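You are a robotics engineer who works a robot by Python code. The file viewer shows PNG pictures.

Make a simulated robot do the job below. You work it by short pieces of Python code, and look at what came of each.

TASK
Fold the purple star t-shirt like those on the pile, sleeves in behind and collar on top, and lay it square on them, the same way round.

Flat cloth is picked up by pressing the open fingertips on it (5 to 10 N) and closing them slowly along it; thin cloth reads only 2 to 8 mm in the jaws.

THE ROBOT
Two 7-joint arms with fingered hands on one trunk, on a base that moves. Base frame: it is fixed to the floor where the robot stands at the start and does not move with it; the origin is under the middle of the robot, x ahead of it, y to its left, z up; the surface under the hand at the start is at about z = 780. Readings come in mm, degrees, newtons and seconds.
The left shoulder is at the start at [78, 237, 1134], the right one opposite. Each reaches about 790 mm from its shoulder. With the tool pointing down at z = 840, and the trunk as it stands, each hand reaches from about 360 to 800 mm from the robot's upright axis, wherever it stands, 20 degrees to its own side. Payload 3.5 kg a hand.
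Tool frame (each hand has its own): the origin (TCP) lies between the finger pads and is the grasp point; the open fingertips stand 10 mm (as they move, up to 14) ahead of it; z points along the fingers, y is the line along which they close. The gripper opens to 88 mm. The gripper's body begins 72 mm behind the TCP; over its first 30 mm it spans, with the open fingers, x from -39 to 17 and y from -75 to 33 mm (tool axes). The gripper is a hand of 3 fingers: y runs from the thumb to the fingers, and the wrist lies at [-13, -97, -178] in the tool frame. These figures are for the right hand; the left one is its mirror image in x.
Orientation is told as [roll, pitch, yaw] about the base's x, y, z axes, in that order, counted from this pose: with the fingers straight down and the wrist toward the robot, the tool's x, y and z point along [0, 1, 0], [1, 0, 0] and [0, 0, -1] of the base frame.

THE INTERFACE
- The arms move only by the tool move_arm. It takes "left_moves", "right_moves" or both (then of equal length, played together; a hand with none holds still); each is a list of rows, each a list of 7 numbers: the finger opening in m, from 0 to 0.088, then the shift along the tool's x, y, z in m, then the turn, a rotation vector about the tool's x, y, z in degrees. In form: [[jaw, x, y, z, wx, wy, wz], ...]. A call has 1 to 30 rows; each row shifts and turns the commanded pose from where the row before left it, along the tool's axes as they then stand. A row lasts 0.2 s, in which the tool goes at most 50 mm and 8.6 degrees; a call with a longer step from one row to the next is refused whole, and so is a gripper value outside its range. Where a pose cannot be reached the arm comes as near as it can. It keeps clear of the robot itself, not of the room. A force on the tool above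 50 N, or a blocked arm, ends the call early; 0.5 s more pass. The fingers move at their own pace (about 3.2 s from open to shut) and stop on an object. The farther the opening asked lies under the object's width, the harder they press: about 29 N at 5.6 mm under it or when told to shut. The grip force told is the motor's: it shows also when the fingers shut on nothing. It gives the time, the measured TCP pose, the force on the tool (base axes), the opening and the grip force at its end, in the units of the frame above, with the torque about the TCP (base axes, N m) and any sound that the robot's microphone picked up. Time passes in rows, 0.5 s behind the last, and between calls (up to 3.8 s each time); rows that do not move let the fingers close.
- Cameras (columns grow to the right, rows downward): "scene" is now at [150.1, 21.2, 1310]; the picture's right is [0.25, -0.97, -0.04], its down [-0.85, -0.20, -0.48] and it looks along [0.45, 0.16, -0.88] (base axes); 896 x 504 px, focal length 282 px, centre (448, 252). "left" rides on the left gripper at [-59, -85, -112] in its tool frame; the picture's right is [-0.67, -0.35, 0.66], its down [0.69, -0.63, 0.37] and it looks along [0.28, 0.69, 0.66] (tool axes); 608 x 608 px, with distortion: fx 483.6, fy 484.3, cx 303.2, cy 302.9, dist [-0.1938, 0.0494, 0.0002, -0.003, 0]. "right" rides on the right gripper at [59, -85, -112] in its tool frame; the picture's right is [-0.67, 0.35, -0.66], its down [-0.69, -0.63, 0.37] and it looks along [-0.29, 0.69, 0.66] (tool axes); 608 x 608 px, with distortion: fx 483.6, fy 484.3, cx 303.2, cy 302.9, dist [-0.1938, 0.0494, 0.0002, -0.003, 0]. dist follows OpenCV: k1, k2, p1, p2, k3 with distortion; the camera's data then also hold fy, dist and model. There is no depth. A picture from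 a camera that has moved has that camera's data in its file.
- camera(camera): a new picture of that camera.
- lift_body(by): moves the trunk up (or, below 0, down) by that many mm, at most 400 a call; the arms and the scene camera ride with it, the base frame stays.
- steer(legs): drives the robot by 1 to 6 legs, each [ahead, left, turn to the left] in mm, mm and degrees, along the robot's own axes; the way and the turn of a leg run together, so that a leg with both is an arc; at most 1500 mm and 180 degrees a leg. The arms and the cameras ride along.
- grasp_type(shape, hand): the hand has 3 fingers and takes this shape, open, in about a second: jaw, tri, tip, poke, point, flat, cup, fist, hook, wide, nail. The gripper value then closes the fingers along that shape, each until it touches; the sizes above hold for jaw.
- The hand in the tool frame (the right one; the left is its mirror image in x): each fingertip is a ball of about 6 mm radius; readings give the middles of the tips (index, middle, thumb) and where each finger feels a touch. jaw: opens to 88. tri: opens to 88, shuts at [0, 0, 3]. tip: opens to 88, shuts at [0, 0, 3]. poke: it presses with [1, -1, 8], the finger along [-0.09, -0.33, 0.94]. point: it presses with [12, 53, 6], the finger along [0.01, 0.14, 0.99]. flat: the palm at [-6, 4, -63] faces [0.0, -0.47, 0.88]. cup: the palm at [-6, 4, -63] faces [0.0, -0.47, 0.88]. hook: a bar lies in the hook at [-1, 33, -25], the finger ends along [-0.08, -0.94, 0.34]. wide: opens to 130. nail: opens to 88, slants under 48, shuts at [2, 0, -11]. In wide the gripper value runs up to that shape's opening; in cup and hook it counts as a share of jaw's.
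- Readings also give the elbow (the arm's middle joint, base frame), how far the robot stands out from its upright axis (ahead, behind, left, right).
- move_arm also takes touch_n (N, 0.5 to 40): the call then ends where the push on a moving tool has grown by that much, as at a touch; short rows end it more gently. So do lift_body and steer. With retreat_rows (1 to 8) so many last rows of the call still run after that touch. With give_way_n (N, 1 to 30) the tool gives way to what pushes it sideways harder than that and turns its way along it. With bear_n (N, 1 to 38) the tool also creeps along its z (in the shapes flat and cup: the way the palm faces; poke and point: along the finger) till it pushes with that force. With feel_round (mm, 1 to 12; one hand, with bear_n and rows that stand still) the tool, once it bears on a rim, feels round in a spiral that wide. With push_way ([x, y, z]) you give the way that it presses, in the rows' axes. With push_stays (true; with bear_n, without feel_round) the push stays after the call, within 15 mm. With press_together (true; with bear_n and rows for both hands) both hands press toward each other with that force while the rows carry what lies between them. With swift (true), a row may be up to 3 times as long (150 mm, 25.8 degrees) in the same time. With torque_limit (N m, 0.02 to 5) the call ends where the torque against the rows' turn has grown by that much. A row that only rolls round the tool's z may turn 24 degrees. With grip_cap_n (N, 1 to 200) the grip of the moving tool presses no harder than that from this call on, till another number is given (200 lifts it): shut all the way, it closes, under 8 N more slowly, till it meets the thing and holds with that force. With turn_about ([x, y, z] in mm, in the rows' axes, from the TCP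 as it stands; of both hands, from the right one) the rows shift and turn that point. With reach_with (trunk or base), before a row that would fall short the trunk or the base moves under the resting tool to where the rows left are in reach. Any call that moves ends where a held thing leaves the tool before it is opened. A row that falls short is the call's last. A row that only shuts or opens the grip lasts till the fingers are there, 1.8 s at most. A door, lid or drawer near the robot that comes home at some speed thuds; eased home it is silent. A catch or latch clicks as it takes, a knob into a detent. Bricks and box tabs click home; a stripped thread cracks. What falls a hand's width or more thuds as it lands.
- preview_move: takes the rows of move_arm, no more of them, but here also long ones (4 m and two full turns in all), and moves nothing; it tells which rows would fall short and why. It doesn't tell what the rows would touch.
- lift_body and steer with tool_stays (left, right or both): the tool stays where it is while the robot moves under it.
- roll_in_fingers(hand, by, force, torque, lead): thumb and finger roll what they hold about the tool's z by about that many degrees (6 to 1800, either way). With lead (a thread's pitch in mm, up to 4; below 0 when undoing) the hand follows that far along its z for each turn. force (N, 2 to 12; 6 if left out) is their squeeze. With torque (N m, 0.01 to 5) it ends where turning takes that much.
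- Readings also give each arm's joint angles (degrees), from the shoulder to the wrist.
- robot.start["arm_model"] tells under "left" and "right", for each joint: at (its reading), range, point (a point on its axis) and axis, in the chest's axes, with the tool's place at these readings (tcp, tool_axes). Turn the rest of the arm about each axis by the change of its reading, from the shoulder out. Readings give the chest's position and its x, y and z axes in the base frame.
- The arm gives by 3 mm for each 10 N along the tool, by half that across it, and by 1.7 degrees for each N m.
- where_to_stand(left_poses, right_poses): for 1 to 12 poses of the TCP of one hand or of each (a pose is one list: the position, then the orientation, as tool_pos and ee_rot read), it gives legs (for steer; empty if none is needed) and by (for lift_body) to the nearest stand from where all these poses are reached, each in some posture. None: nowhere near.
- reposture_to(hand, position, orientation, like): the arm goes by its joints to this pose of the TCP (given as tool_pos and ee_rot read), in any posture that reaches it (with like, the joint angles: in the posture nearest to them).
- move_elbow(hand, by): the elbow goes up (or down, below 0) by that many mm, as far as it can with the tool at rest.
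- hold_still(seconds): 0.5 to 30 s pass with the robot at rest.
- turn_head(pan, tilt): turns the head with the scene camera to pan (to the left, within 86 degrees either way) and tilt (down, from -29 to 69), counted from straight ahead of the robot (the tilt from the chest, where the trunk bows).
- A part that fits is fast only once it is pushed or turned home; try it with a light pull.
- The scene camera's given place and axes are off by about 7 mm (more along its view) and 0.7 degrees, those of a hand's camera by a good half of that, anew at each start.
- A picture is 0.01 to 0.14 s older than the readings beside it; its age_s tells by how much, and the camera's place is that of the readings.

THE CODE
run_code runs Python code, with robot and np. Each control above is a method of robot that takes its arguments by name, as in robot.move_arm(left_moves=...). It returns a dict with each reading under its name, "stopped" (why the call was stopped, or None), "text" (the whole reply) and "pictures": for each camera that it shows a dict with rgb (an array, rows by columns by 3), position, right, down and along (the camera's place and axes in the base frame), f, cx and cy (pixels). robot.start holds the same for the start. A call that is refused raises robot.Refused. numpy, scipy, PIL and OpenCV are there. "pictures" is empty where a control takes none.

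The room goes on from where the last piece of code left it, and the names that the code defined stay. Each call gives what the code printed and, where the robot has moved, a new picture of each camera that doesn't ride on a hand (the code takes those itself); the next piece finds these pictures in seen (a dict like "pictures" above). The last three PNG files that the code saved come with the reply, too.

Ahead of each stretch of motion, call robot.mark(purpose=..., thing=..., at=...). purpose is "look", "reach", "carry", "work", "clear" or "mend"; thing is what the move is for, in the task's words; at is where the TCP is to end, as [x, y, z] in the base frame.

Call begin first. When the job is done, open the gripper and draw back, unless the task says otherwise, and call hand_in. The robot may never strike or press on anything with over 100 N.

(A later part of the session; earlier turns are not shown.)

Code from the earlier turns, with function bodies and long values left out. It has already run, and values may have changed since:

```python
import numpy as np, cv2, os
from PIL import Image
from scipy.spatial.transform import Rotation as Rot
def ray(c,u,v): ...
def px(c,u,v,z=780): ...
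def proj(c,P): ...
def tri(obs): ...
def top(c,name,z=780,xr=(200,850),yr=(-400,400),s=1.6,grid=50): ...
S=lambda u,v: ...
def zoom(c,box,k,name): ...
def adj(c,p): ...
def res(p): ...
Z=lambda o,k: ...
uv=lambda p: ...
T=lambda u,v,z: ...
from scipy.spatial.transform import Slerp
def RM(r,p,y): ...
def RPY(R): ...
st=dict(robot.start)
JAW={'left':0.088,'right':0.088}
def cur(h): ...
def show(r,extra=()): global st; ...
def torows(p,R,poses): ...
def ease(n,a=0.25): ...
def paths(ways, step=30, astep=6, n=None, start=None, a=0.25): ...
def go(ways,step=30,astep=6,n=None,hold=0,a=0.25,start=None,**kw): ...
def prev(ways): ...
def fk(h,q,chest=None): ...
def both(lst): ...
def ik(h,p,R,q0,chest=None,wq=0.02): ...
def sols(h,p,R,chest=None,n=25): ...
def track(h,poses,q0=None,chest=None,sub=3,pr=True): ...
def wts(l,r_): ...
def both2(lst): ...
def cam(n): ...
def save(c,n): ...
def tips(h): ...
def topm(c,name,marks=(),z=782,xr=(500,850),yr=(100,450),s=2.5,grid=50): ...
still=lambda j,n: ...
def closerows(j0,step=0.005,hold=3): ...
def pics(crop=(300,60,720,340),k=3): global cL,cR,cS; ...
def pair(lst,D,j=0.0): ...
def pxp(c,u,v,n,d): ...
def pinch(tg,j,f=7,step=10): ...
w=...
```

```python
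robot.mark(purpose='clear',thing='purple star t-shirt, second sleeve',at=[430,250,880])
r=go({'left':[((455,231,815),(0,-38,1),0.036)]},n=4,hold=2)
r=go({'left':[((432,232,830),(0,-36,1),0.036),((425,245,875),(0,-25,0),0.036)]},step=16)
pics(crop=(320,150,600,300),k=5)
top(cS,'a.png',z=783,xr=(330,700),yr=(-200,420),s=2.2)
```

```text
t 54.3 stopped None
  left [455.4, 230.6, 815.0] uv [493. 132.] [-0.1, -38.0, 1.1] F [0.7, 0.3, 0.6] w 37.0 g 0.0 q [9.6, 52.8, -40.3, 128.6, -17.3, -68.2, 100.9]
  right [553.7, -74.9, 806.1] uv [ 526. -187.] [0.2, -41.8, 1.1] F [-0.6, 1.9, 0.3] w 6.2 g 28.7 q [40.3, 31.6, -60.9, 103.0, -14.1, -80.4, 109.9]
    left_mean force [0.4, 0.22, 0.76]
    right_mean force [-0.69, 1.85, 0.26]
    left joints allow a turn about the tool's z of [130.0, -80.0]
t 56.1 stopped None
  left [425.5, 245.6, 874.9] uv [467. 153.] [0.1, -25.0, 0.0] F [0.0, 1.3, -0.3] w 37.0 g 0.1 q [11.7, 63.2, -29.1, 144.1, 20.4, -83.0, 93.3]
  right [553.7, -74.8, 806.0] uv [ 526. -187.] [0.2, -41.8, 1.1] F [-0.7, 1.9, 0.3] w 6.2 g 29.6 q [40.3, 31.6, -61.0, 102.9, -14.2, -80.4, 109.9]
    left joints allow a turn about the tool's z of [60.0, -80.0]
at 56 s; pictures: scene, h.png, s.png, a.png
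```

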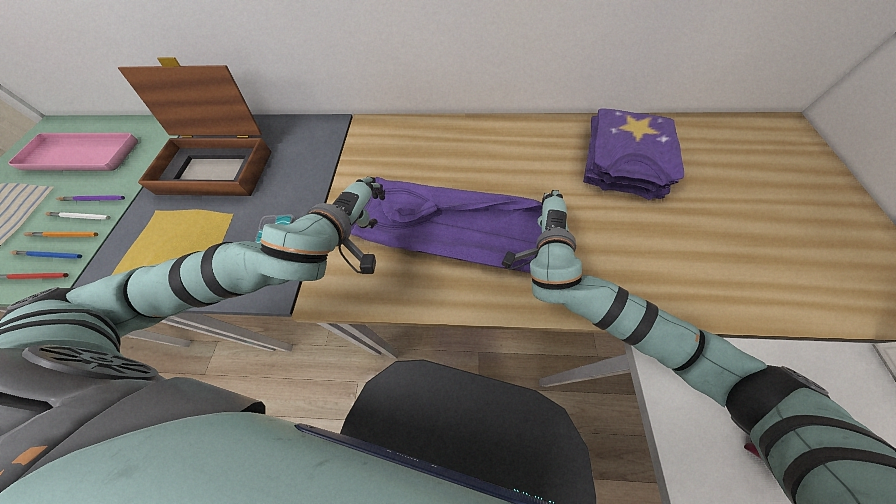

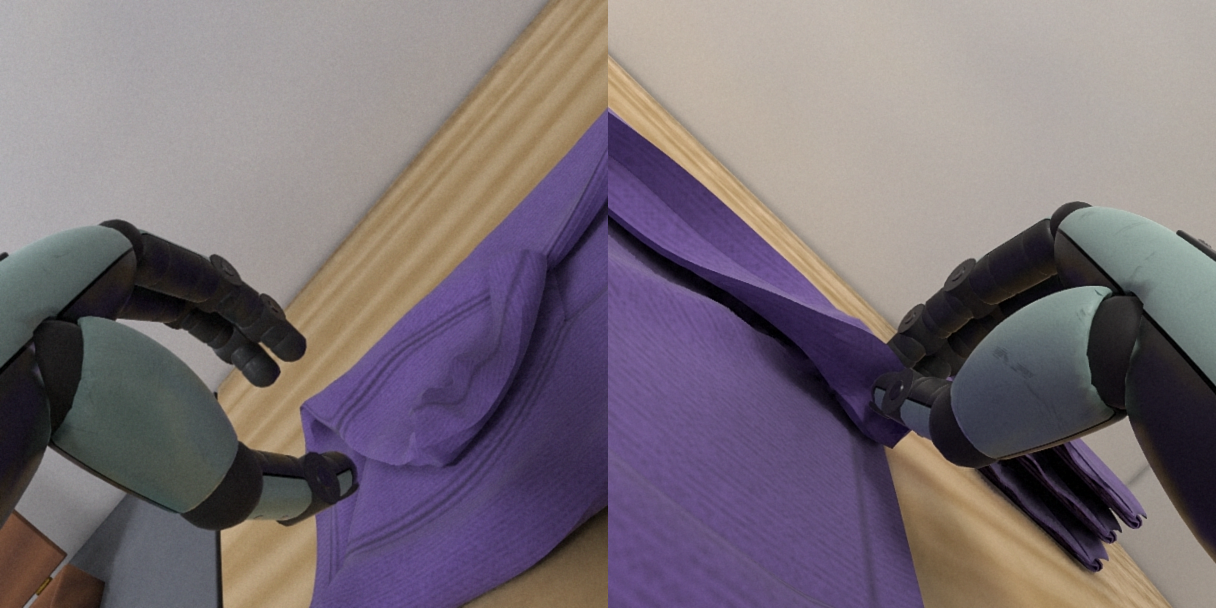

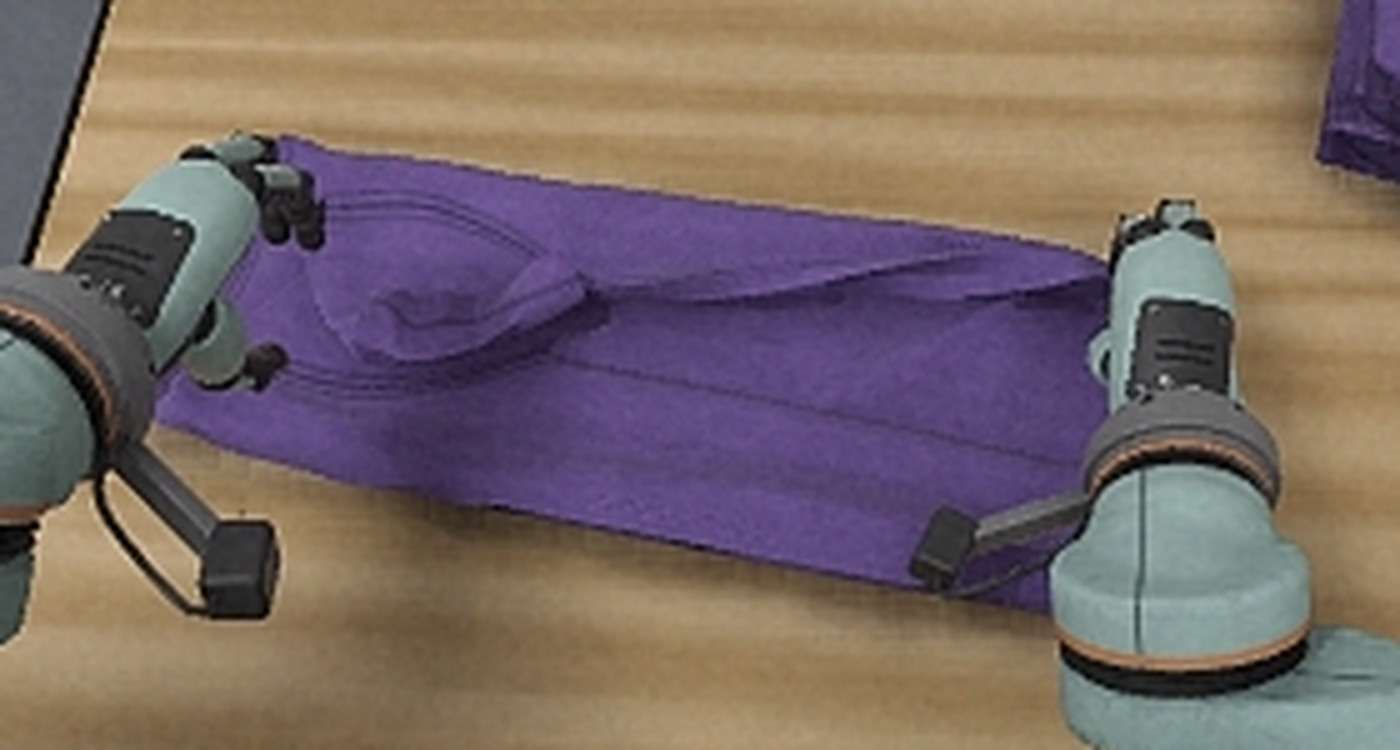

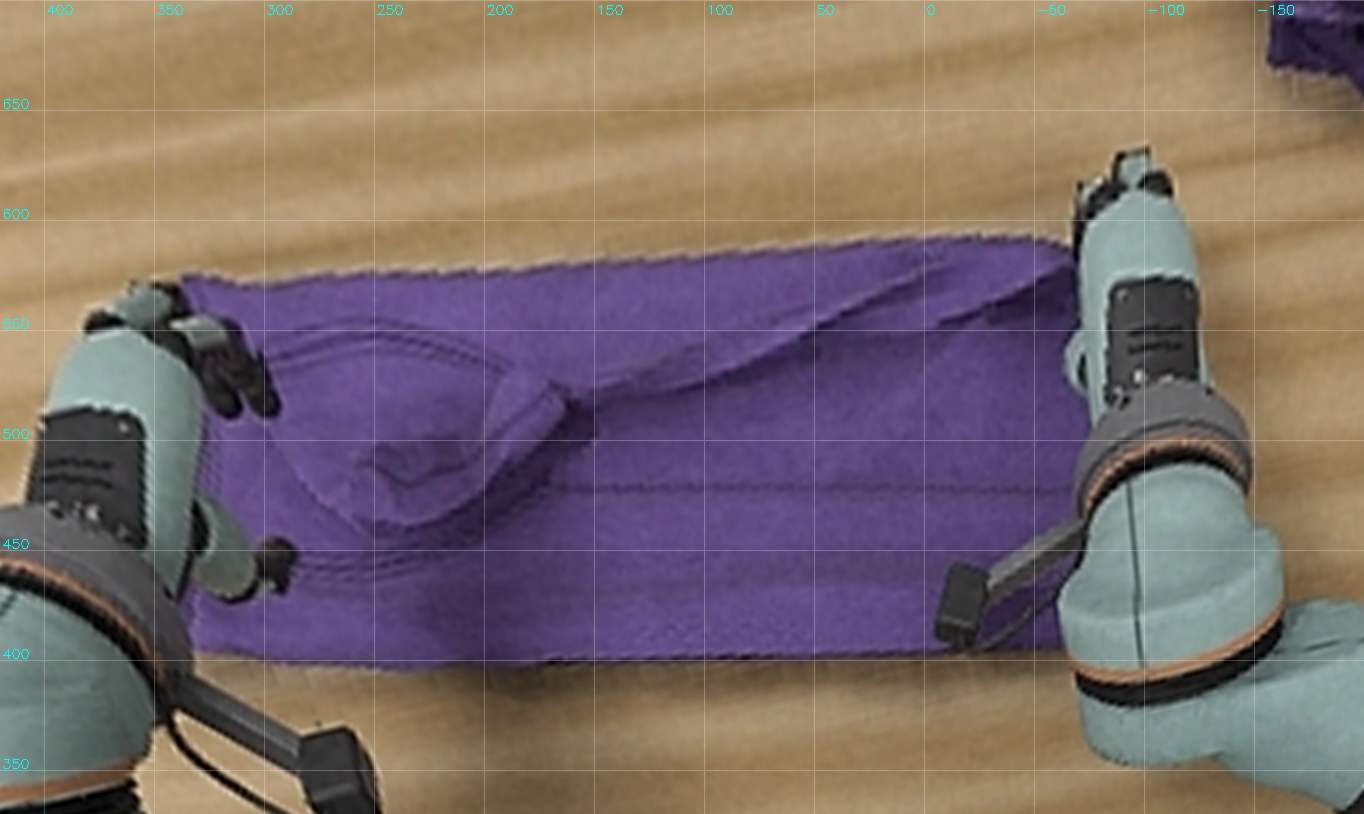

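```python
robot.mark(purpose='work',thing='purple star t-shirt: let go of the hem and smooth the second side flat',at=[492,-72,798])
w={'right':[((550,-75,806),(0,-38,1),0.022),((543,-75,804),(0,-28,1),0.022),((524,-74,800),(0,-12,1),0.022),((492,-72,798),(0,0,1),0.022)]}
prev(w)
r=go(w,step=8,astep=5)
robot.mark(purpose='clear',thing='purple star t-shirt, hem',at=[470,-70,870])
r=go({'right':[((480,-72,815),(0,0,1),0.022),((465,-70,875),(0,0,5),0.022)]},step=20)
pics(crop=(320,150,600,300),k=5)
top(cS,'a.png',z=783,xr=(330,700),yr=(-200,420),s=2.2)
```

```text
every row is in reach
right fingertips at the last pose, as now bent (base frame): [[502.0, -67.0, 795.0], [501.0, -80.0, 795.0], [489.0, -71.0, 798.0]]
t 59.1 stopped None
  left [425.5, 245.5, 874.7] uv [467. 152.] [0.1, -25.1, 0.0] F [0.5, 1.1, 0.3] w 37.0 g 0.0 q [11.6, 63.2, -29.2, 144.0, 20.2, -83.0, 93.3]
  right [492.4, -72.2, 797.8] uv [ 467. -172.] [-0.3, 0.0, 0.7] F [-0.2, -0.5, 0.8] w 20.8 g 0.1 q [42.6, 26.8, -44.7, 109.4, 47.1, -110.0, 94.0]
    right joints allow a turn about the tool's z of [60.0, -300.0]
t 60.7 stopped None
  left [425.6, 245.5, 874.6] uv [467. 152.] [0.1, -25.1, 0.0] F [0.4, 1.2, 0.2] w 37.0 g 0.0 q [11.7, 63.2, -29.2, 144.0, 20.2, -83.0, 93.3]
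  right [465.3, -69.2, 875.6] uv [ 441. -164.] [0.2, 0.0, 5.2] F [-0.8, 1.4, 0.4] w 20.8 g 0.0 q [45.0, 25.7, -37.6, 121.5, 64.0, -130.2, 99.9]
    right joints allow a turn about the tool's z of [40.0, -180.0]
at 61 s; pictures: scene, h.png, s.png, a.png
```

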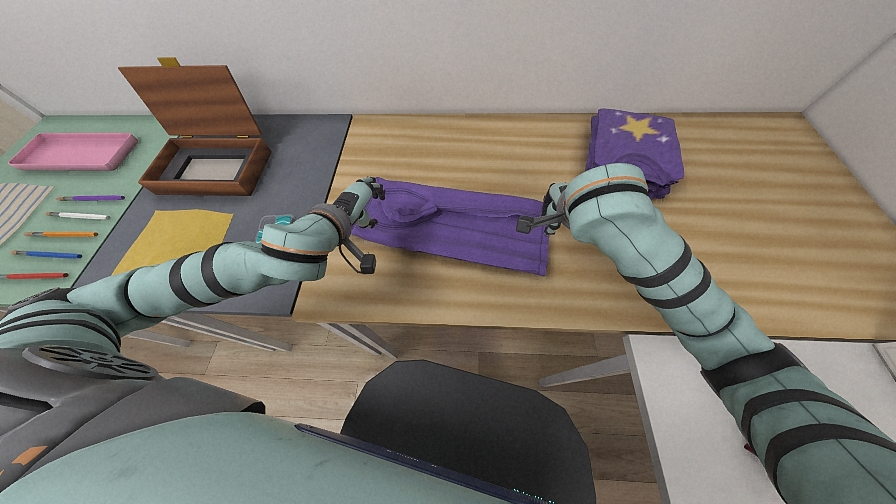

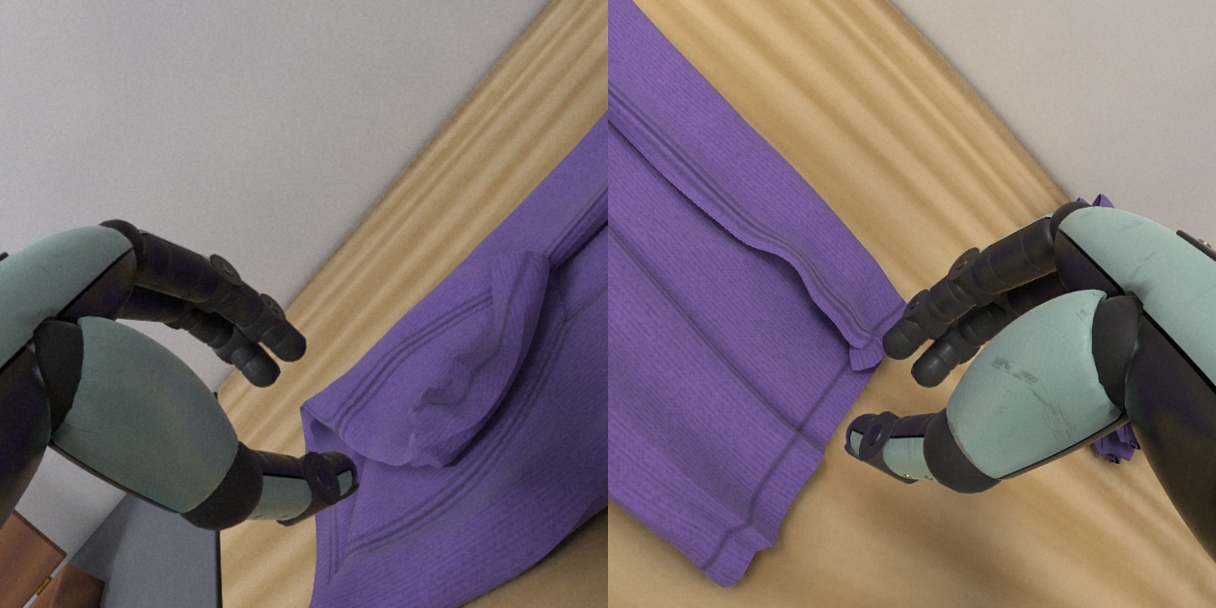

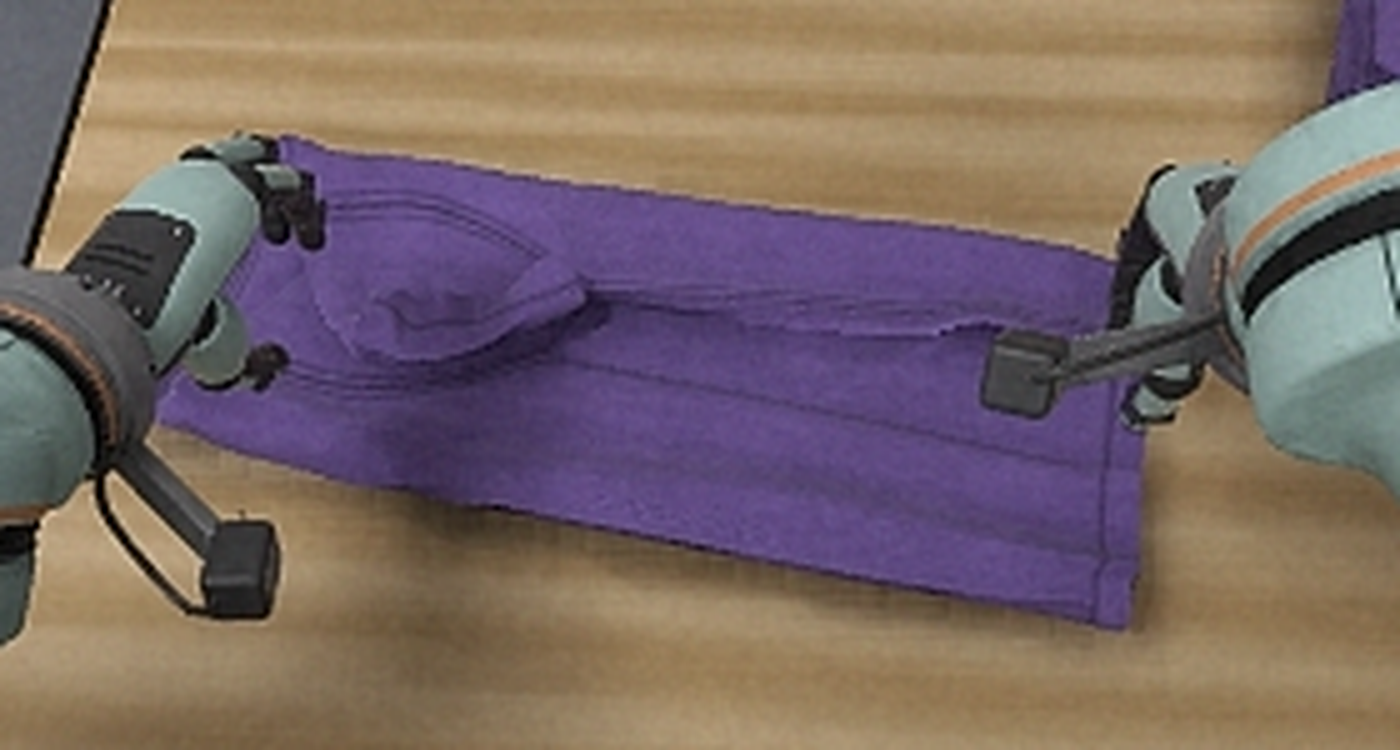

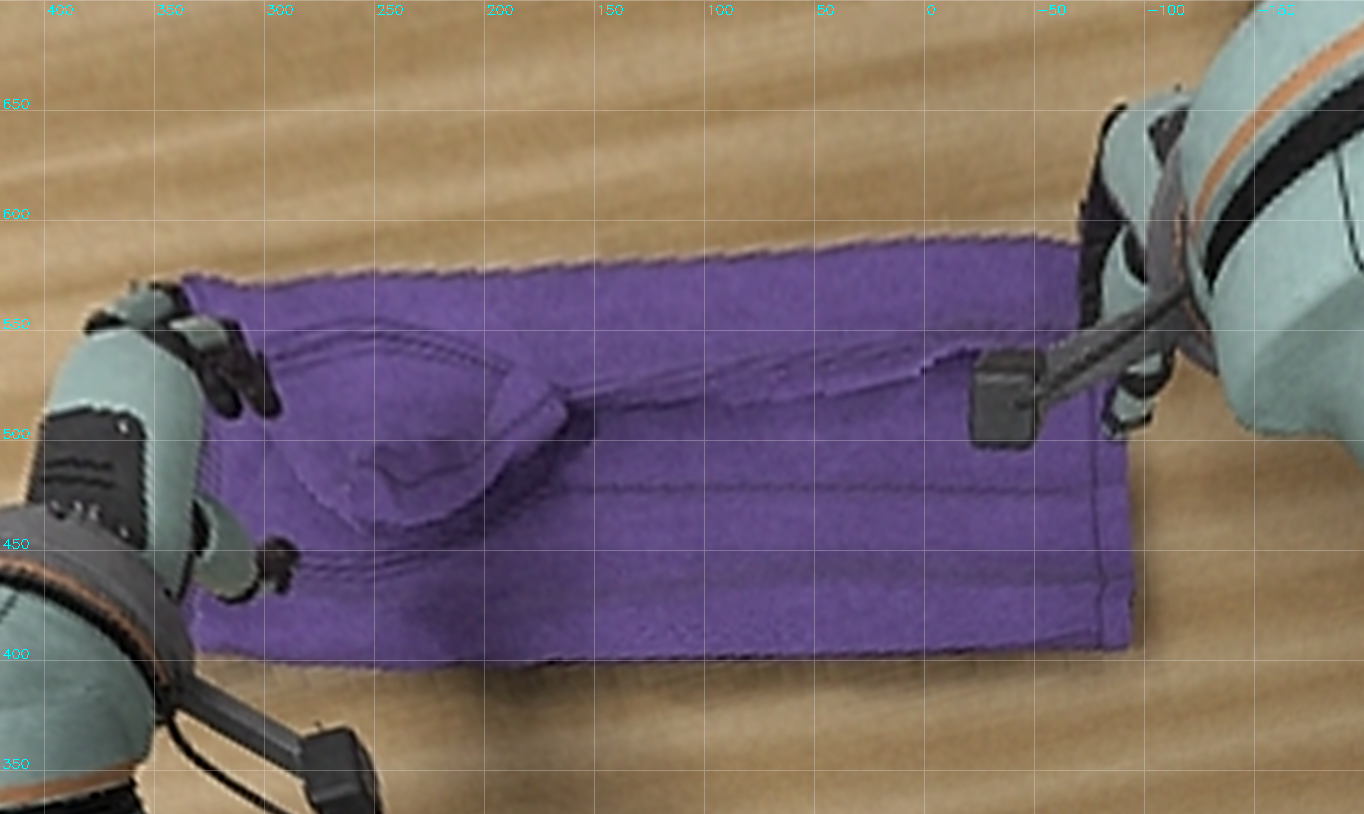

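```python
def RT(yaw,tilt,az):
    # yaw about vertical, then fingers leaned by tilt toward azimuth az
    a=np.radians(az); ax=np.array([np.sin(a),-np.cos(a),0])
    return Rot.from_rotvec(ax*np.radians(tilt)).as_matrix()@RM(0,0,yaw)
print(RT(0,30,0)[:,2])
def pose(p,R): return list(map(float,p))+RPY(R).tolist()
for yaw in (0,-30,-60,-90):
    for tilt in (0,15,30):
        r=robot.where_to_stand(left_poses=[pose((862,-187,850),RT(yaw,tilt,-10))])
        print('L',yaw,tilt,r['text'].replace('\n',' '))
for yaw in (-10,0,30,60,90):
    for tilt in (0,15,30):
        r=robot.where_to_stand(right_poses=[pose((862,-328,850),RT(yaw,tilt,0))])
        print('R',yaw,tilt,r['text'].replace('\n',' '))
zoom(cL,(280,200,608,520),4,'l.png')
```

```text
[ 0.5        0.        -0.8660254]
L 0 0 legs: [[75.0, -75.0, 0.0], [0.0, 0.0, -60.0]] by: -100.0
L 0 15 legs: [[75.0, -150.0, 0.0], [0.0, 0.0, -30.0]] by: -100.0
L 0 30 legs: [[75.0, -75.0, 0.0], [0.0, 0.0, -30.0]] by: -100.0
L -30 0 legs: [[75.0, -75.0, 0.0], [0.0, 0.0, -60.0]] by: -100.0
L -30 15 legs: [[150.0, 0.0, 0.0], [0.0, 0.0, -30.0]] by: -100.0
L -30 30 legs: [[75.0, -75.0, 0.0], [0.0, 0.0, -30.0]] by: -100.0
L -60 0 legs: [[75.0, -75.0, 0.0], [0.0, 0.0, -60.0]] by: -100.0
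L -60 15 legs: [[150.0, 0.0, 0.0], [0.0, 0.0, -30.0]] by: -100.0
L -60 30 legs: [[150.0, 0.0, 0.0], [0.0, 0.0, -30.0]] by: -100.0
L -90 0 legs: [[75.0, -75.0, 0.0], [0.0, 0.0, -60.0]] by: -100.0
L -90 15 legs: [[75.0, -75.0, 0.0], [0.0, 0.0, -60.0]] by: -100.0
L -90 30 legs: [[150.0, 0.0, 0.0], [0.0, 0.0, -30.0]] by: -100.0
R -10 0 legs: [[150.0, 0.0, 0.0], [0.0, 0.0, 15.0]] by: -100.0
R -10 15 legs: [[150.0, 0.0, 0.0]] by: -100.0
R -10 30 legs: [[150.0, 0.0, 0.0]] by: -100.0
R 0 0 legs: [[150.0, 0.0, 0.0], [0.0, 0.0, 15.0]] by: -100.0
R 0 15 legs: [[150.0, 0.0, 0.0]] by: -100.0
R 0 30 legs: [[150.0, 0.0, 0.0]] by: -100.0
R 30 0 legs: [[150.0, -75.0, 0.0], [0.0, 0.0, 15.0]] by: -100.0
R 30 15 legs: [[150.0, 0.0, 0.0], [0.0, 0.0, 15.0]] by: -100.0
R 30 30 legs: [[150.0, 0.0, 0.0]] by: -100.0
R 60 0 legs: [[150.0, -75.0, 0.0], [0.0, 0.0, 30.0]] by: -100.0
R 60 15 legs: [[150.0, -75.0, 0.0], [0.0, 0.0, 15.0]] by: -100.0
R 60 30 legs: [[150.0, 0.0, 0.0], [0.0, 0.0, 15.0]] by: -100.0
R 90 0 legs: [[150.0, -75.0, 0.0], [0.0, 0.0, 30.0]] by: -100.0
R 90 15 legs: [[150.0, -75.0, 0.0], [0.0, 0.0, 30.0]] by: -100.0
R 90 30 legs: [[150.0, -75.0, 0.0], [0.0, 0.0, 30.0]] by: -100.0
at 61 s; pictures: scene, l.png
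```

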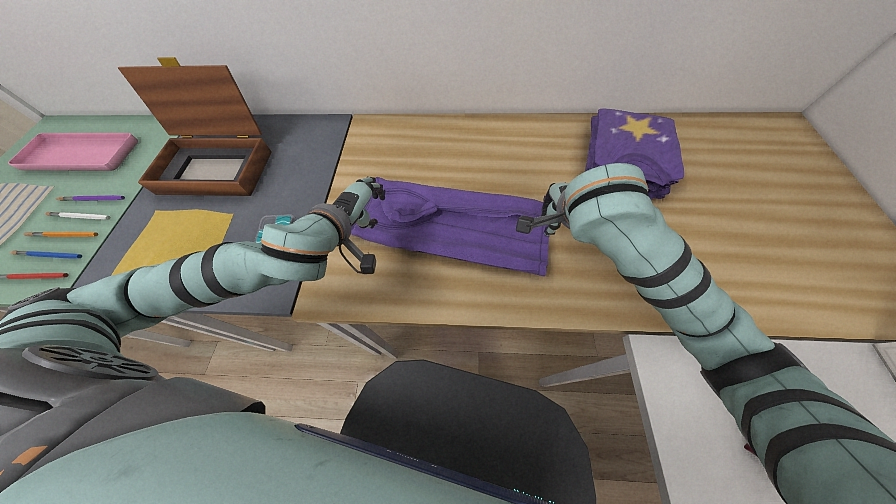

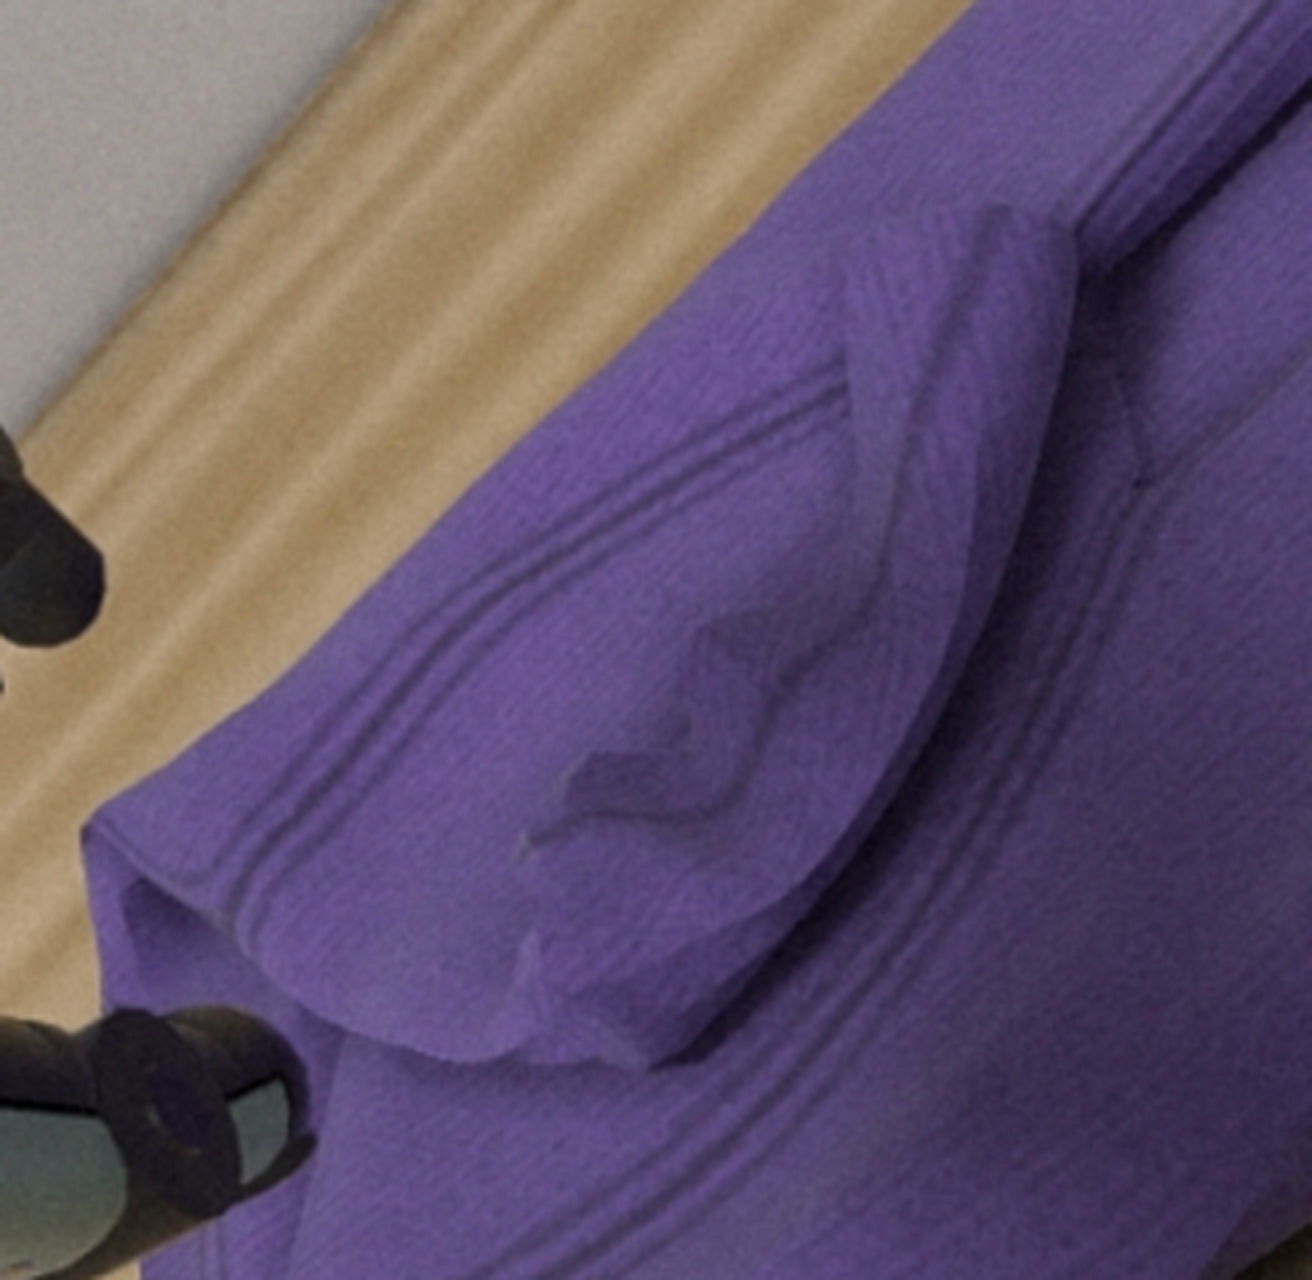

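```python
ZL=Z((280,200),4); ZS=Z((320,150),5)
for n,a,b in [('lowcorner',(845,260),(540,255)),('tip',(515,860),(375,298)),('rollend',(1075,235),(585,297)),('rollleft',(650,1068),(360,358)),('hemline kink',(720,810),(410,325)),('pit1',(1140,485),(552,355)),('shoulder',(82,828),(278,135))]:
    p,e=tri([(cL,*ZL(*a)),(cS,*ZS(*b))]); print(n,p.round(0),np.round(e,1))
def trackR(h,poses,q0=None,chest=None,sub=4):
    q=np.array(st[h+'_joint angles'] if q0 is None else q0,float); p0,Rr,_=fk(h,q,chest)
    for p,R,*_ in poses:
        p=np.array(p,float); sl=Slerp([0,1],Rot.from_matrix([Rr,R]))
        for t in np.arange(1,sub+1)/sub: q,er,ar=ik(h,p0+(p-p0)*t,sl(t).as_matrix(),q,chest)
        p0,Rr=p,R; P=fk(h,q,chest)[2]
        print(h,p.round(0),RPY(R).round(0),q.round(0),'err',round(er),round(ar),'elbow',P[3].round(0),'wr',P[5].round(0))
    return q
for sh in (0,-130):
    print('shift',sh)
    wl=[((540,80,870),RT(-50,0,0),.034),((560,-68,792),RT(-89,0,0),.034),((562,-68+sh,810),RT(-89,0,0),0),((556,120+sh,980),RT(-89,20,-89),0),((550,310+sh,820),RT(-89,35,-89),0),((550,345+sh,810),RT(-89,0,-89),0),((520,330+sh,900),RT(-45,0,-89),0),((450,200+sh,900),RT(30,0,-89),0),((420,118+sh,795),RT(79,0,0),0)]
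    wr=[((440,-80,860),RT(60,0,0),.034),((428,-70,792),RT(91,0,0),.034),((430,-70+sh,810),RT(91,0,0),0),((424,120+sh,980),RT(91,15,-89),0),((418,310+sh,820),RT(91,30,-89),0),((418,345+sh,810),RT(91,0,-89),0),((470,250+sh,900),RT(91,0,-89),0),((540,150+sh,900),RT(100,0,-89),0),((560,120+sh,795),RT(103,0,0),0)]
    trackR('left',wl); trackR('right',wr)
    prev({'left':wl,'right':wr})
```

```text
lowcorner [506. 178. 818.] [0.4 0.4]
tip [476. 249. 807.] [2.2 2.2]
rollend [499. 157. 803.] [0.4 0.4]
rollleft [454. 251. 790.] [1.4 1.4]
hemline kink [470. 230. 799.] [0.3 0.3]
pit1 [481. 170. 783.] [1.8 1.8]
shoulder [554. 323. 808.] [1. 1.]
shift 0
left [540.  80. 870.] [  0.   0. -50.] [ 60.  44. -47.  98.  83. -74.  28.] err 0 0 elbow [ 310.  385. 1011.] wr [ 487.  162. 1048.]
left [560. -68. 792.] [  0.   0. -89.] [ 71.  10. -47.  48. 100. -76. -33.] err 0 0 elbow [345. 204. 998.] wr [571.  29. 970.]
left [562. -68. 810.] [  0.   0. -89.] [ 72.  11. -46.  50. 101. -77. -30.] err 0 0 elbow [ 349.  208. 1004.] wr [573.  29. 988.]
left [556. 120. 980.] [  0. -20. -89.] [ 62.  44. -27.  78. 135. -93. -28.] err 0 0 elbow [ 317.  387. 1028.] wr [ 566.  272. 1114.]
left [550. 310. 820.] [  0. -35. -89.] [  61.   39.  -15.   14.  158. -131.  -66.] err 0 0 elbow [ 319.  372. 1013.] wr [559. 491. 910.]
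left [550. 345. 810.] [  0.   0. -89.] [  51.   49.  -24.   55.  128. -108.  -54.] err 0 0 elbow [ 275.  425. 1003.] wr [561. 442. 988.]
left [520. 330. 900.] [  0.   0. -45.] [ 35.  67. -16.  98. 107. -79.   0.] err 0 0 elbow [ 192.  498. 1031.] wr [ 461.  407. 1078.]
left [450. 200. 900.] [ 0.  0. 30.] [  58.   56.  -51.  130.   93. -142.  155.] err 0 0 elbow [ 283.  436. 1037.] wr [ 360.  163. 1078.]
left [420. 118. 795.] [ 0.  0. 79.] [ 127.    7. -145.   97.  139.  -60.  170.] err 8 8 elbow [ 343.  119. 1244.] wr [418.  27. 982.]
right [440. -80. 860.] [ 0.  0. 60.] [ 40.  37. -30. 118.  83. -95.  27.] err 0 0 elbow [ 244. -382.  926.] wr [ 403. -170. 1038.]
right [428. -70. 792.] [ 0.  0. 91.] [ 38.  32. -33. 103.  97. -94. -14.] err 0 0 elbow [ 240. -361.  909.] wr [ 442. -167.  970.]
right [430. -70. 810.] [ 0.  0. 91.] [ 40.  33. -33. 104.  99. -95. -11.] err 0 0 elbow [ 248. -364.  917.] wr [ 444. -167.  988.]
right [424. 120. 980.] [ 0. 15. 91.] [  86.   12.  -48.   84.  111. -111.   27.] err 0 0 elbow [ 371. -187. 1074.] wr [ 438.   73. 1177.]
right [418. 310. 820.] [ 0. 30. 91.] [103. -21. -90.  32. 117. -65.  -1.] err 38 14 elbow [ 288.  -19. 1097.] wr [ 397.  238. 1028.]
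right [418. 345. 810.] [ 0.  0. 91.] [ 96. -21. -90.  29. 123. -40. -23.] err 19 5 elbow [ 288.  -28. 1068.] wr [412. 218. 986.]
right [470. 250. 900.] [ 0.  0. 91.] [105.  -2. -89.  46. 135. -52. -21.] err 0 0 elbow [ 348.  -93. 1133.] wr [ 484.  153. 1078.]
right [540. 150. 900.] [  0.   0. 100.] [ 98.   7. -81.  39. 144. -70. -41.] err 0 0 elbow [ 368. -144. 1116.] wr [ 569.   57. 1078.]
right [560. 120. 795.] [  0.   0. 103.] [ 89.  -5. -80.  11. 148. -74. -64.] err 5 2 elbow [ 338. -102. 1055.] wr [583.  24. 974.]
left hand would fall short: row 9 (row 9: joint 7 at its end (1 is at the shoulder); short by 112.0 mm and 40.0 degrees; the last pose is in reach with the trunk moved by -50.0 mm; with reach_with the robot looks for a place from which the rows are in reach)
right hand would fall short: row 5, 6, 7, 9 (row 5: the arm would meet the robot's body; short by 118.0 mm and 7.0 degrees; the last pose is in reach with the trunk moved by -100.0 mm; with reach_with the robot looks for a place from which the rows are in reach)
left fingertips at the last pose, as now bent (base frame): [[429.0, 140.0, 792.0], [415.0, 143.0, 792.0], [414.0, 93.0, 793.0]]
right fingertips at the last pose, as now bent (base frame): [[551.0, 135.0, 790.0], [565.0, 138.0, 791.0], [564.0, 102.0, 791.0]]
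shift -130
left [540.  80. 870.] [  0.   0. -50.] [ 60.  44. -47.  98.  83. -74.  28.] err 0 0 elbow [ 310.  385. 1011.] wr [ 487.  162. 1048.]
left [560. -68. 792.] [  0.   0. -89.] [ 71.  10. -47.  48. 100. -76. -33.] err 0 0 elbow [345. 204. 998.] wr [571.  29. 970.]
left [ 562. -198.  810.] [  0.   0. -89.] [ 89. -12. -60.  11. 117. -60. -47.] err 13 4 elbow [ 320.   69. 1063.] wr [549. -89. 988.]
left [556. -10. 980.] [  0. -20. -89.] [  97.    9.  -19.    4.  130. -114.  -44.] err 39 15 elbow [ 375.  167. 1140.] wr [ 657.  125. 1108.]
left [550. 180. 820.] [  0. -35. -89.] [  69.   25.   -4.    4.  140. -126.  -70.] err 18 7 elbow [ 352.  298. 1025.] wr [597. 368. 891.]
left [550. 215. 810.] [  0.   0. -89.] [  78.   24.  -17.    4.  112. -116.  -64.] err 33 13 elbow [ 370.  271. 1064.] wr [635. 324. 966.]
left [520. 200. 900.] [  0.   0. -45.] [  87.   24.   -9.    4.   99. -117.  -18.] err 86 33 elbow [ 380.  263. 1115.] wr [ 658.  306. 1058.]
left [450.  70. 900.] [ 0.  0. 30.] [  97.  -17.   -3.    4.   33. -139.  123.] err 103 39 elbow [ 319.   52. 1111.] wr [ 547. -110. 1045.]
left [420. -12. 795.] [ 0.  0. 79.] [ 133.  -15. -145.   79.  162.  -67.  170.] err 1 2 elbow [ 284.   19. 1214.] wr [ 391. -101.  976.]
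right [440. -80. 860.] [ 0.  0. 60.] [ 40.  37. -30. 118.  83. -95.  27.] err 0 0 elbow [ 244. -382.  926.] wr [ 403. -170. 1038.]
right [428. -70. 792.] [ 0.  0. 91.] [ 38.  32. -33. 103.  97. -94. -14.] err 0 0 elbow [ 240. -361.  909.] wr [ 442. -167.  970.]
right [ 430. -200.  810.] [ 0.  0. 91.] [ 31.  47. -21. 104. 113. -98. -25.] err 0 0 elbow [ 199. -438.  940.] wr [ 444. -297.  988.]
right [424. -10. 980.] [ 0. 15. 91.] [  78.   34.  -47.  105.  120. -111.   26.] err 0 0 elbow [ 363. -314. 1071.] wr [ 438.  -57. 1177.]
right [418. 180. 820.] [ 0. 30. 91.] [ 84. -11. -63.  48.  95. -99.  11.] err 0 0 elbow [ 319.  -79. 1040.] wr [ 431.  185. 1022.]
right [418. 215. 810.] [ 0.  0. 91.] [ 69.  -2. -56.  66.  82. -72.  -3.] err 0 0 elbow [ 318. -145.  976.] wr [432. 118. 988.]
right [470. 120. 900.] [ 0.  0. 91.] [ 73.  15. -49.  80.  99. -85.   1.] err 0 0 elbow [ 354. -225. 1013.] wr [ 484.   23. 1078.]
right [540.  20. 900.] [  0.   0. 100.] [ 73.  22. -41.  67. 115. -97. -23.] err 0 0 elbow [ 359. -262. 1026.] wr [ 569.  -73. 1078.]
right [560. -10. 795.] [  0.   0. 103.] [ 68.  16. -40.  49. 111. -92. -46.] err 0 0 elbow [ 345. -243.  994.] wr [ 594. -102.  973.]
left hand would fall short: row 3, 9 (row 3: the arm is stretched; short by 48.0 mm and 0.0 degrees; the last pose is in reach with the trunk moved by -200.0 mm; with reach_with the robot looks for a place from which the rows are in reach)
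left fingertips at the last pose, as now bent (base frame): [[428.0, 10.0, 792.0], [415.0, 13.0, 792.0], [414.0, -37.0, 793.0]]
right fingertips at the last pose, as now bent (base frame): [[550.0, 5.0, 791.0], [565.0, 8.0, 792.0], [564.0, -28.0, 792.0]]
at 61 s; pictures: scene
```

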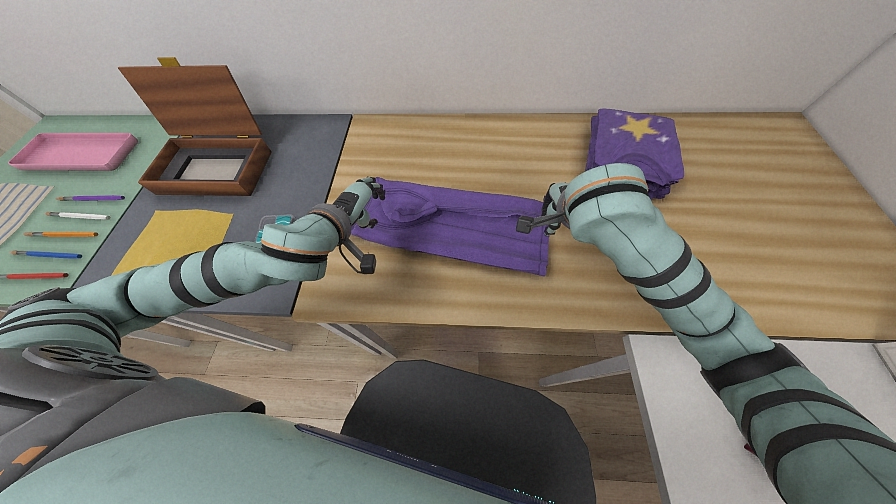

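```python
for sh,tr in ((-60,15),(-75,15),(-75,25),(-85,20)):
    print('shift',sh,tr)
    wl=[((540,80,870),RT(-50,0,0),.034),((560,-68,792),RT(-89,0,0),.034),((562,-68+sh,805),RT(-89,0,0),0),((560,-30+sh,900),RT(-89,5,-89),0),((556,120+sh,985),RT(-89,15,-89),0),((552,250+sh,910),RT(-89,25,-89),0),((550,305+sh,822),RT(-89,30,-89),0),((550,345+sh,812),RT(-89,0,-89),0)]
    wr=[((440,-80,860),RT(60,0,0),.034),((428,-70,792),RT(91,0,0),.034),((430,-70+sh,805),RT(91,0,0),0),((428,-32+sh,900),RT(91,0,0),0),((424,118+sh,985),RT(91,5,-89),0),((420,248+sh,910),RT(91,10,-89),0),((418,303+sh,822),RT(91,tr,-89),0),((418,343+sh,812),RT(91,0,-89),0)]
    rows={h+'_moves':torows(*cur(h),w) for h,w in (('left',wl),('right',wr))}
    print([l for l in robot.preview_move(**rows)['text'].split('\n') if 'fingertips' not in l])
a=topm(cL,None,z=797,xr=(400,600),yr=(130,370),s=4,grid=25); b=topm(cS,None,z=797,xr=(400,600),yr=(130,370),s=4,grid=25)
Image.fromarray(np.hstack([a,b])).save('a.png')
```

```text
shift -60 15
['every row is in reach']
shift -75 15
['every row is in reach']
shift -75 25
["right hand would fall short: row 7, 8 (row 7: the arm would meet the robot's body; short by 17.0 mm and 2.0 degrees; another posture of the arm reaches the last pose; with reach_with the robot looks for a place from which the rows are in reach)"]
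shift -85 20
['left hand would fall short: row 3 (row 3: the arm is stretched; short by 4.0 mm and 0.0 degrees; another posture of the arm reaches the last pose; with reach_with the robot looks for a place from which the rows are in reach)']
at 61 s; pictures: scene, a.png
```

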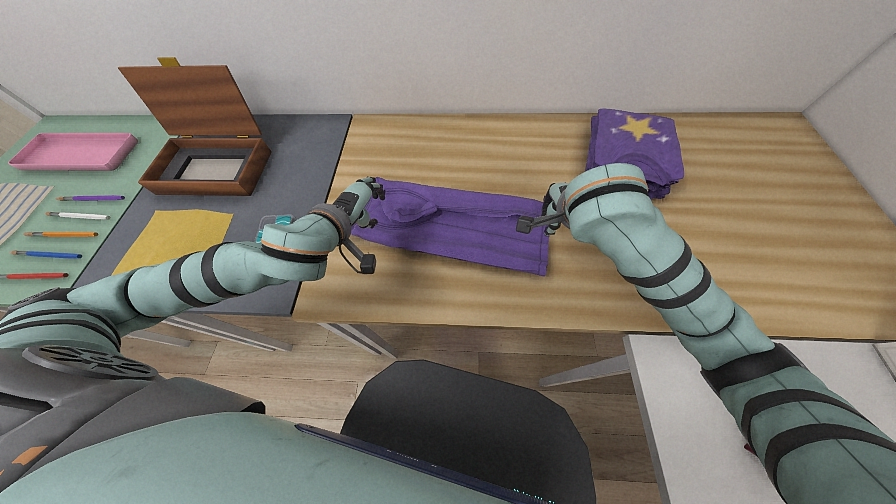

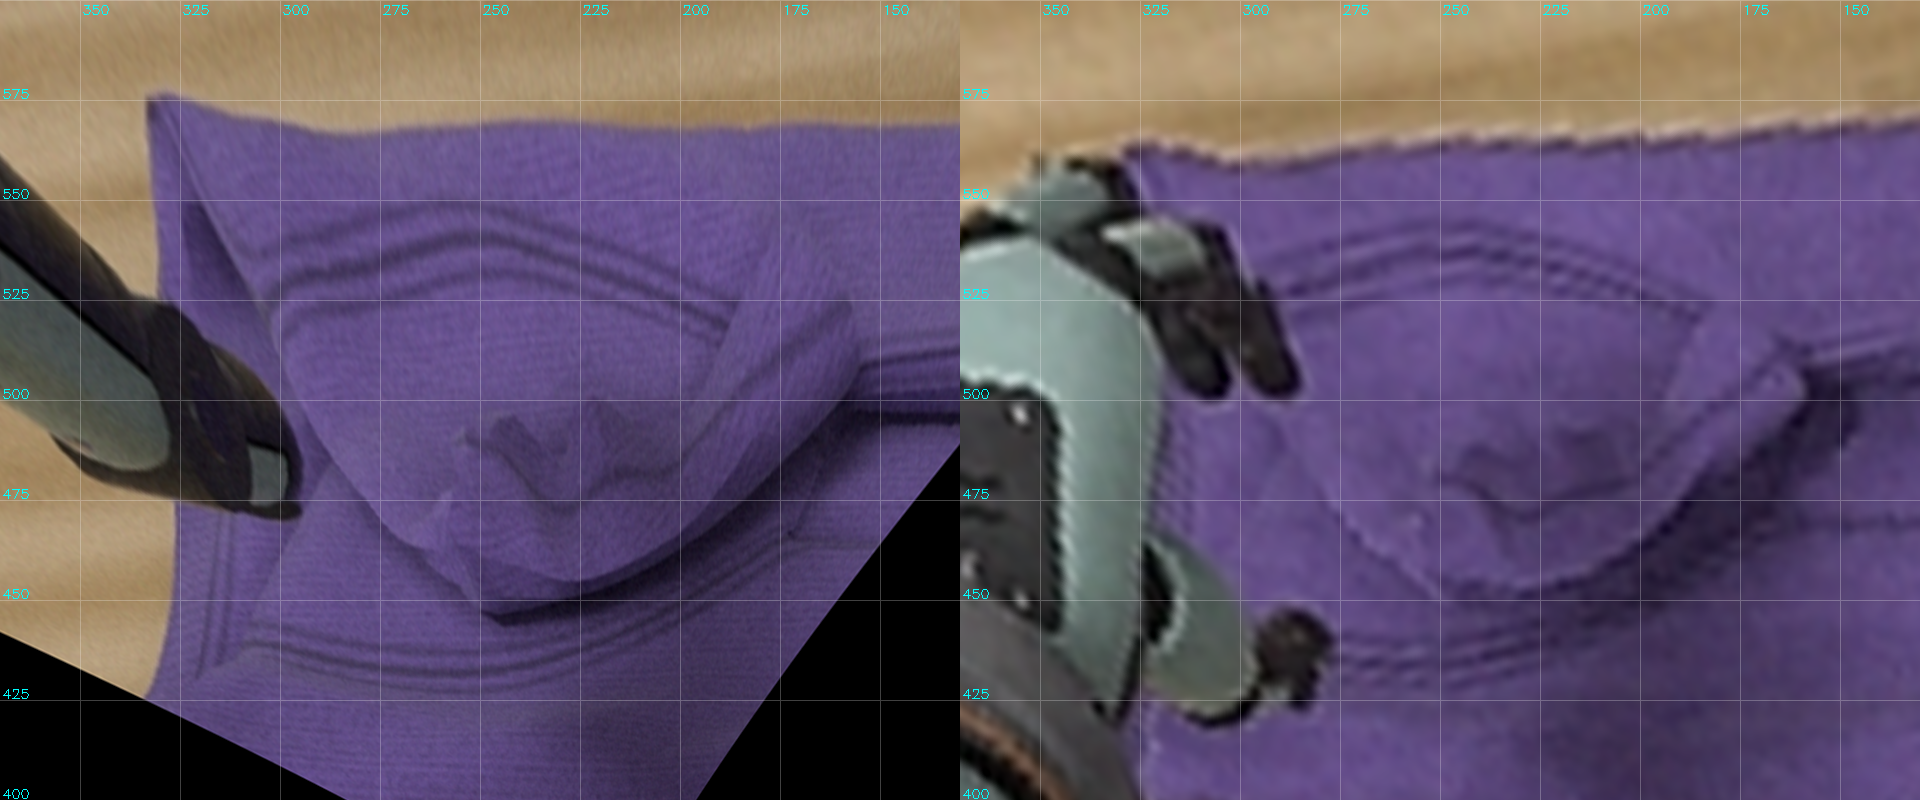

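```python
robot.mark(purpose='work',thing='purple star t-shirt: smooth the rolled cuff flat',at=[438,196,799])
e=(0,0,-60)
w={'left':[((495,235,868),(0,-8,-40),.052),((518,224,835),e,.052),((515,223,812),e,.052)]}
r=go(w,step=22,astep=7)
r=go({'left':[((492,215,804),e,.052),((465,205,801),e,.052),((434,194,799),e,.052)]},step=10)
robot.mark(purpose='reach',thing='purple star t-shirt, hem corners',at=[558,-70,792])
w={'left':[((430,188,825),e,.052),((480,110,880),(0,0,-72),.04),((540,-20,880),(0,0,-89),.04)],
   'right':[((460,-72,876),(0,0,20),.04),((445,-80,876),(0,0,55),.04),((428,-85,860),(0,0,91),.04)]}
prev(w)
r=go(w,step=30,astep=7)
pics(crop=(320,150,600,300),k=5)
top(cS,'a.png',z=790,xr=(330,700),yr=(-200,420),s=2.2)
```

```text
t 64.0 stopped None
  left [514.2, 222.6, 811.2] uv [549. 112.] [-0.1, 0.1, -60.2] F [0.4, -0.5, 1.5] w 50.8 g 0.0 q [53.5, 66.7, -56.6, 98.0, 104.4, -51.7, -13.2]
  right [465.5, -69.4, 875.2] uv [ 441. -164.] [0.1, 0.0, 5.2] F [-0.6, 1.3, 0.4] w 20.8 g 0.1 q [44.9, 25.7, -37.6, 121.7, 64.0, -130.4, 100.0]
    left joints allow a turn about the tool's z of [230.0, -120.0]
t 66.6 stopped None
  left [434.2, 194.3, 799.4] uv [465. 101.] [0.0, 0.1, -60.2] F [0.3, 0.1, 1.0] w 50.8 g 0.1 q [46.7, 71.7, -58.0, 116.8, 85.3, -46.3, 4.9]
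  right [465.4, -69.4, 875.3] uv [ 441. -164.] [0.1, 0.0, 5.2] F [-0.7, 1.3, 0.4] w 20.8 g 0.1 q [44.9, 25.7, -37.6, 121.6, 64.0, -130.3, 100.0]
    left joints allow a turn about the tool's z of [240.0, -100.0]
every row is in reach
left fingertips at the last pose, as now bent (base frame): [[537.0, -52.0, 877.0], [551.0, -51.0, 877.0], [540.0, 13.0, 878.0]]
right fingertips at the last pose, as now bent (base frame): [[422.0, -68.0, 856.0], [437.0, -68.0, 857.0], [428.0, -103.0, 857.0]]
t 70.8 stopped None
  left [541.7, -19.9, 880.1] uv [ 526. -131.] [-0.2, 0.2, -88.8] F [-0.4, 0.5, 0.8] w 40.2 g 0.1 q [77.9, 31.5, -60.6, 74.9, 115.0, -72.8, -17.9]
  right [427.9, -86.0, 860.3] uv [ 401. -172.] [0.0, -0.2, 90.7] F [-0.8, -0.4, -0.6] w 37.6 g 0.0 q [44.5, 39.9, -31.8, 111.1, 106.8, -96.9, -4.0]
    left joints allow a turn about the tool's z of [50.0, -150.0]
    right joints allow a turn about the tool's z of [120.0, -230.0]
at 71 s; pictures: scene, h.png, s.png, a.png
```

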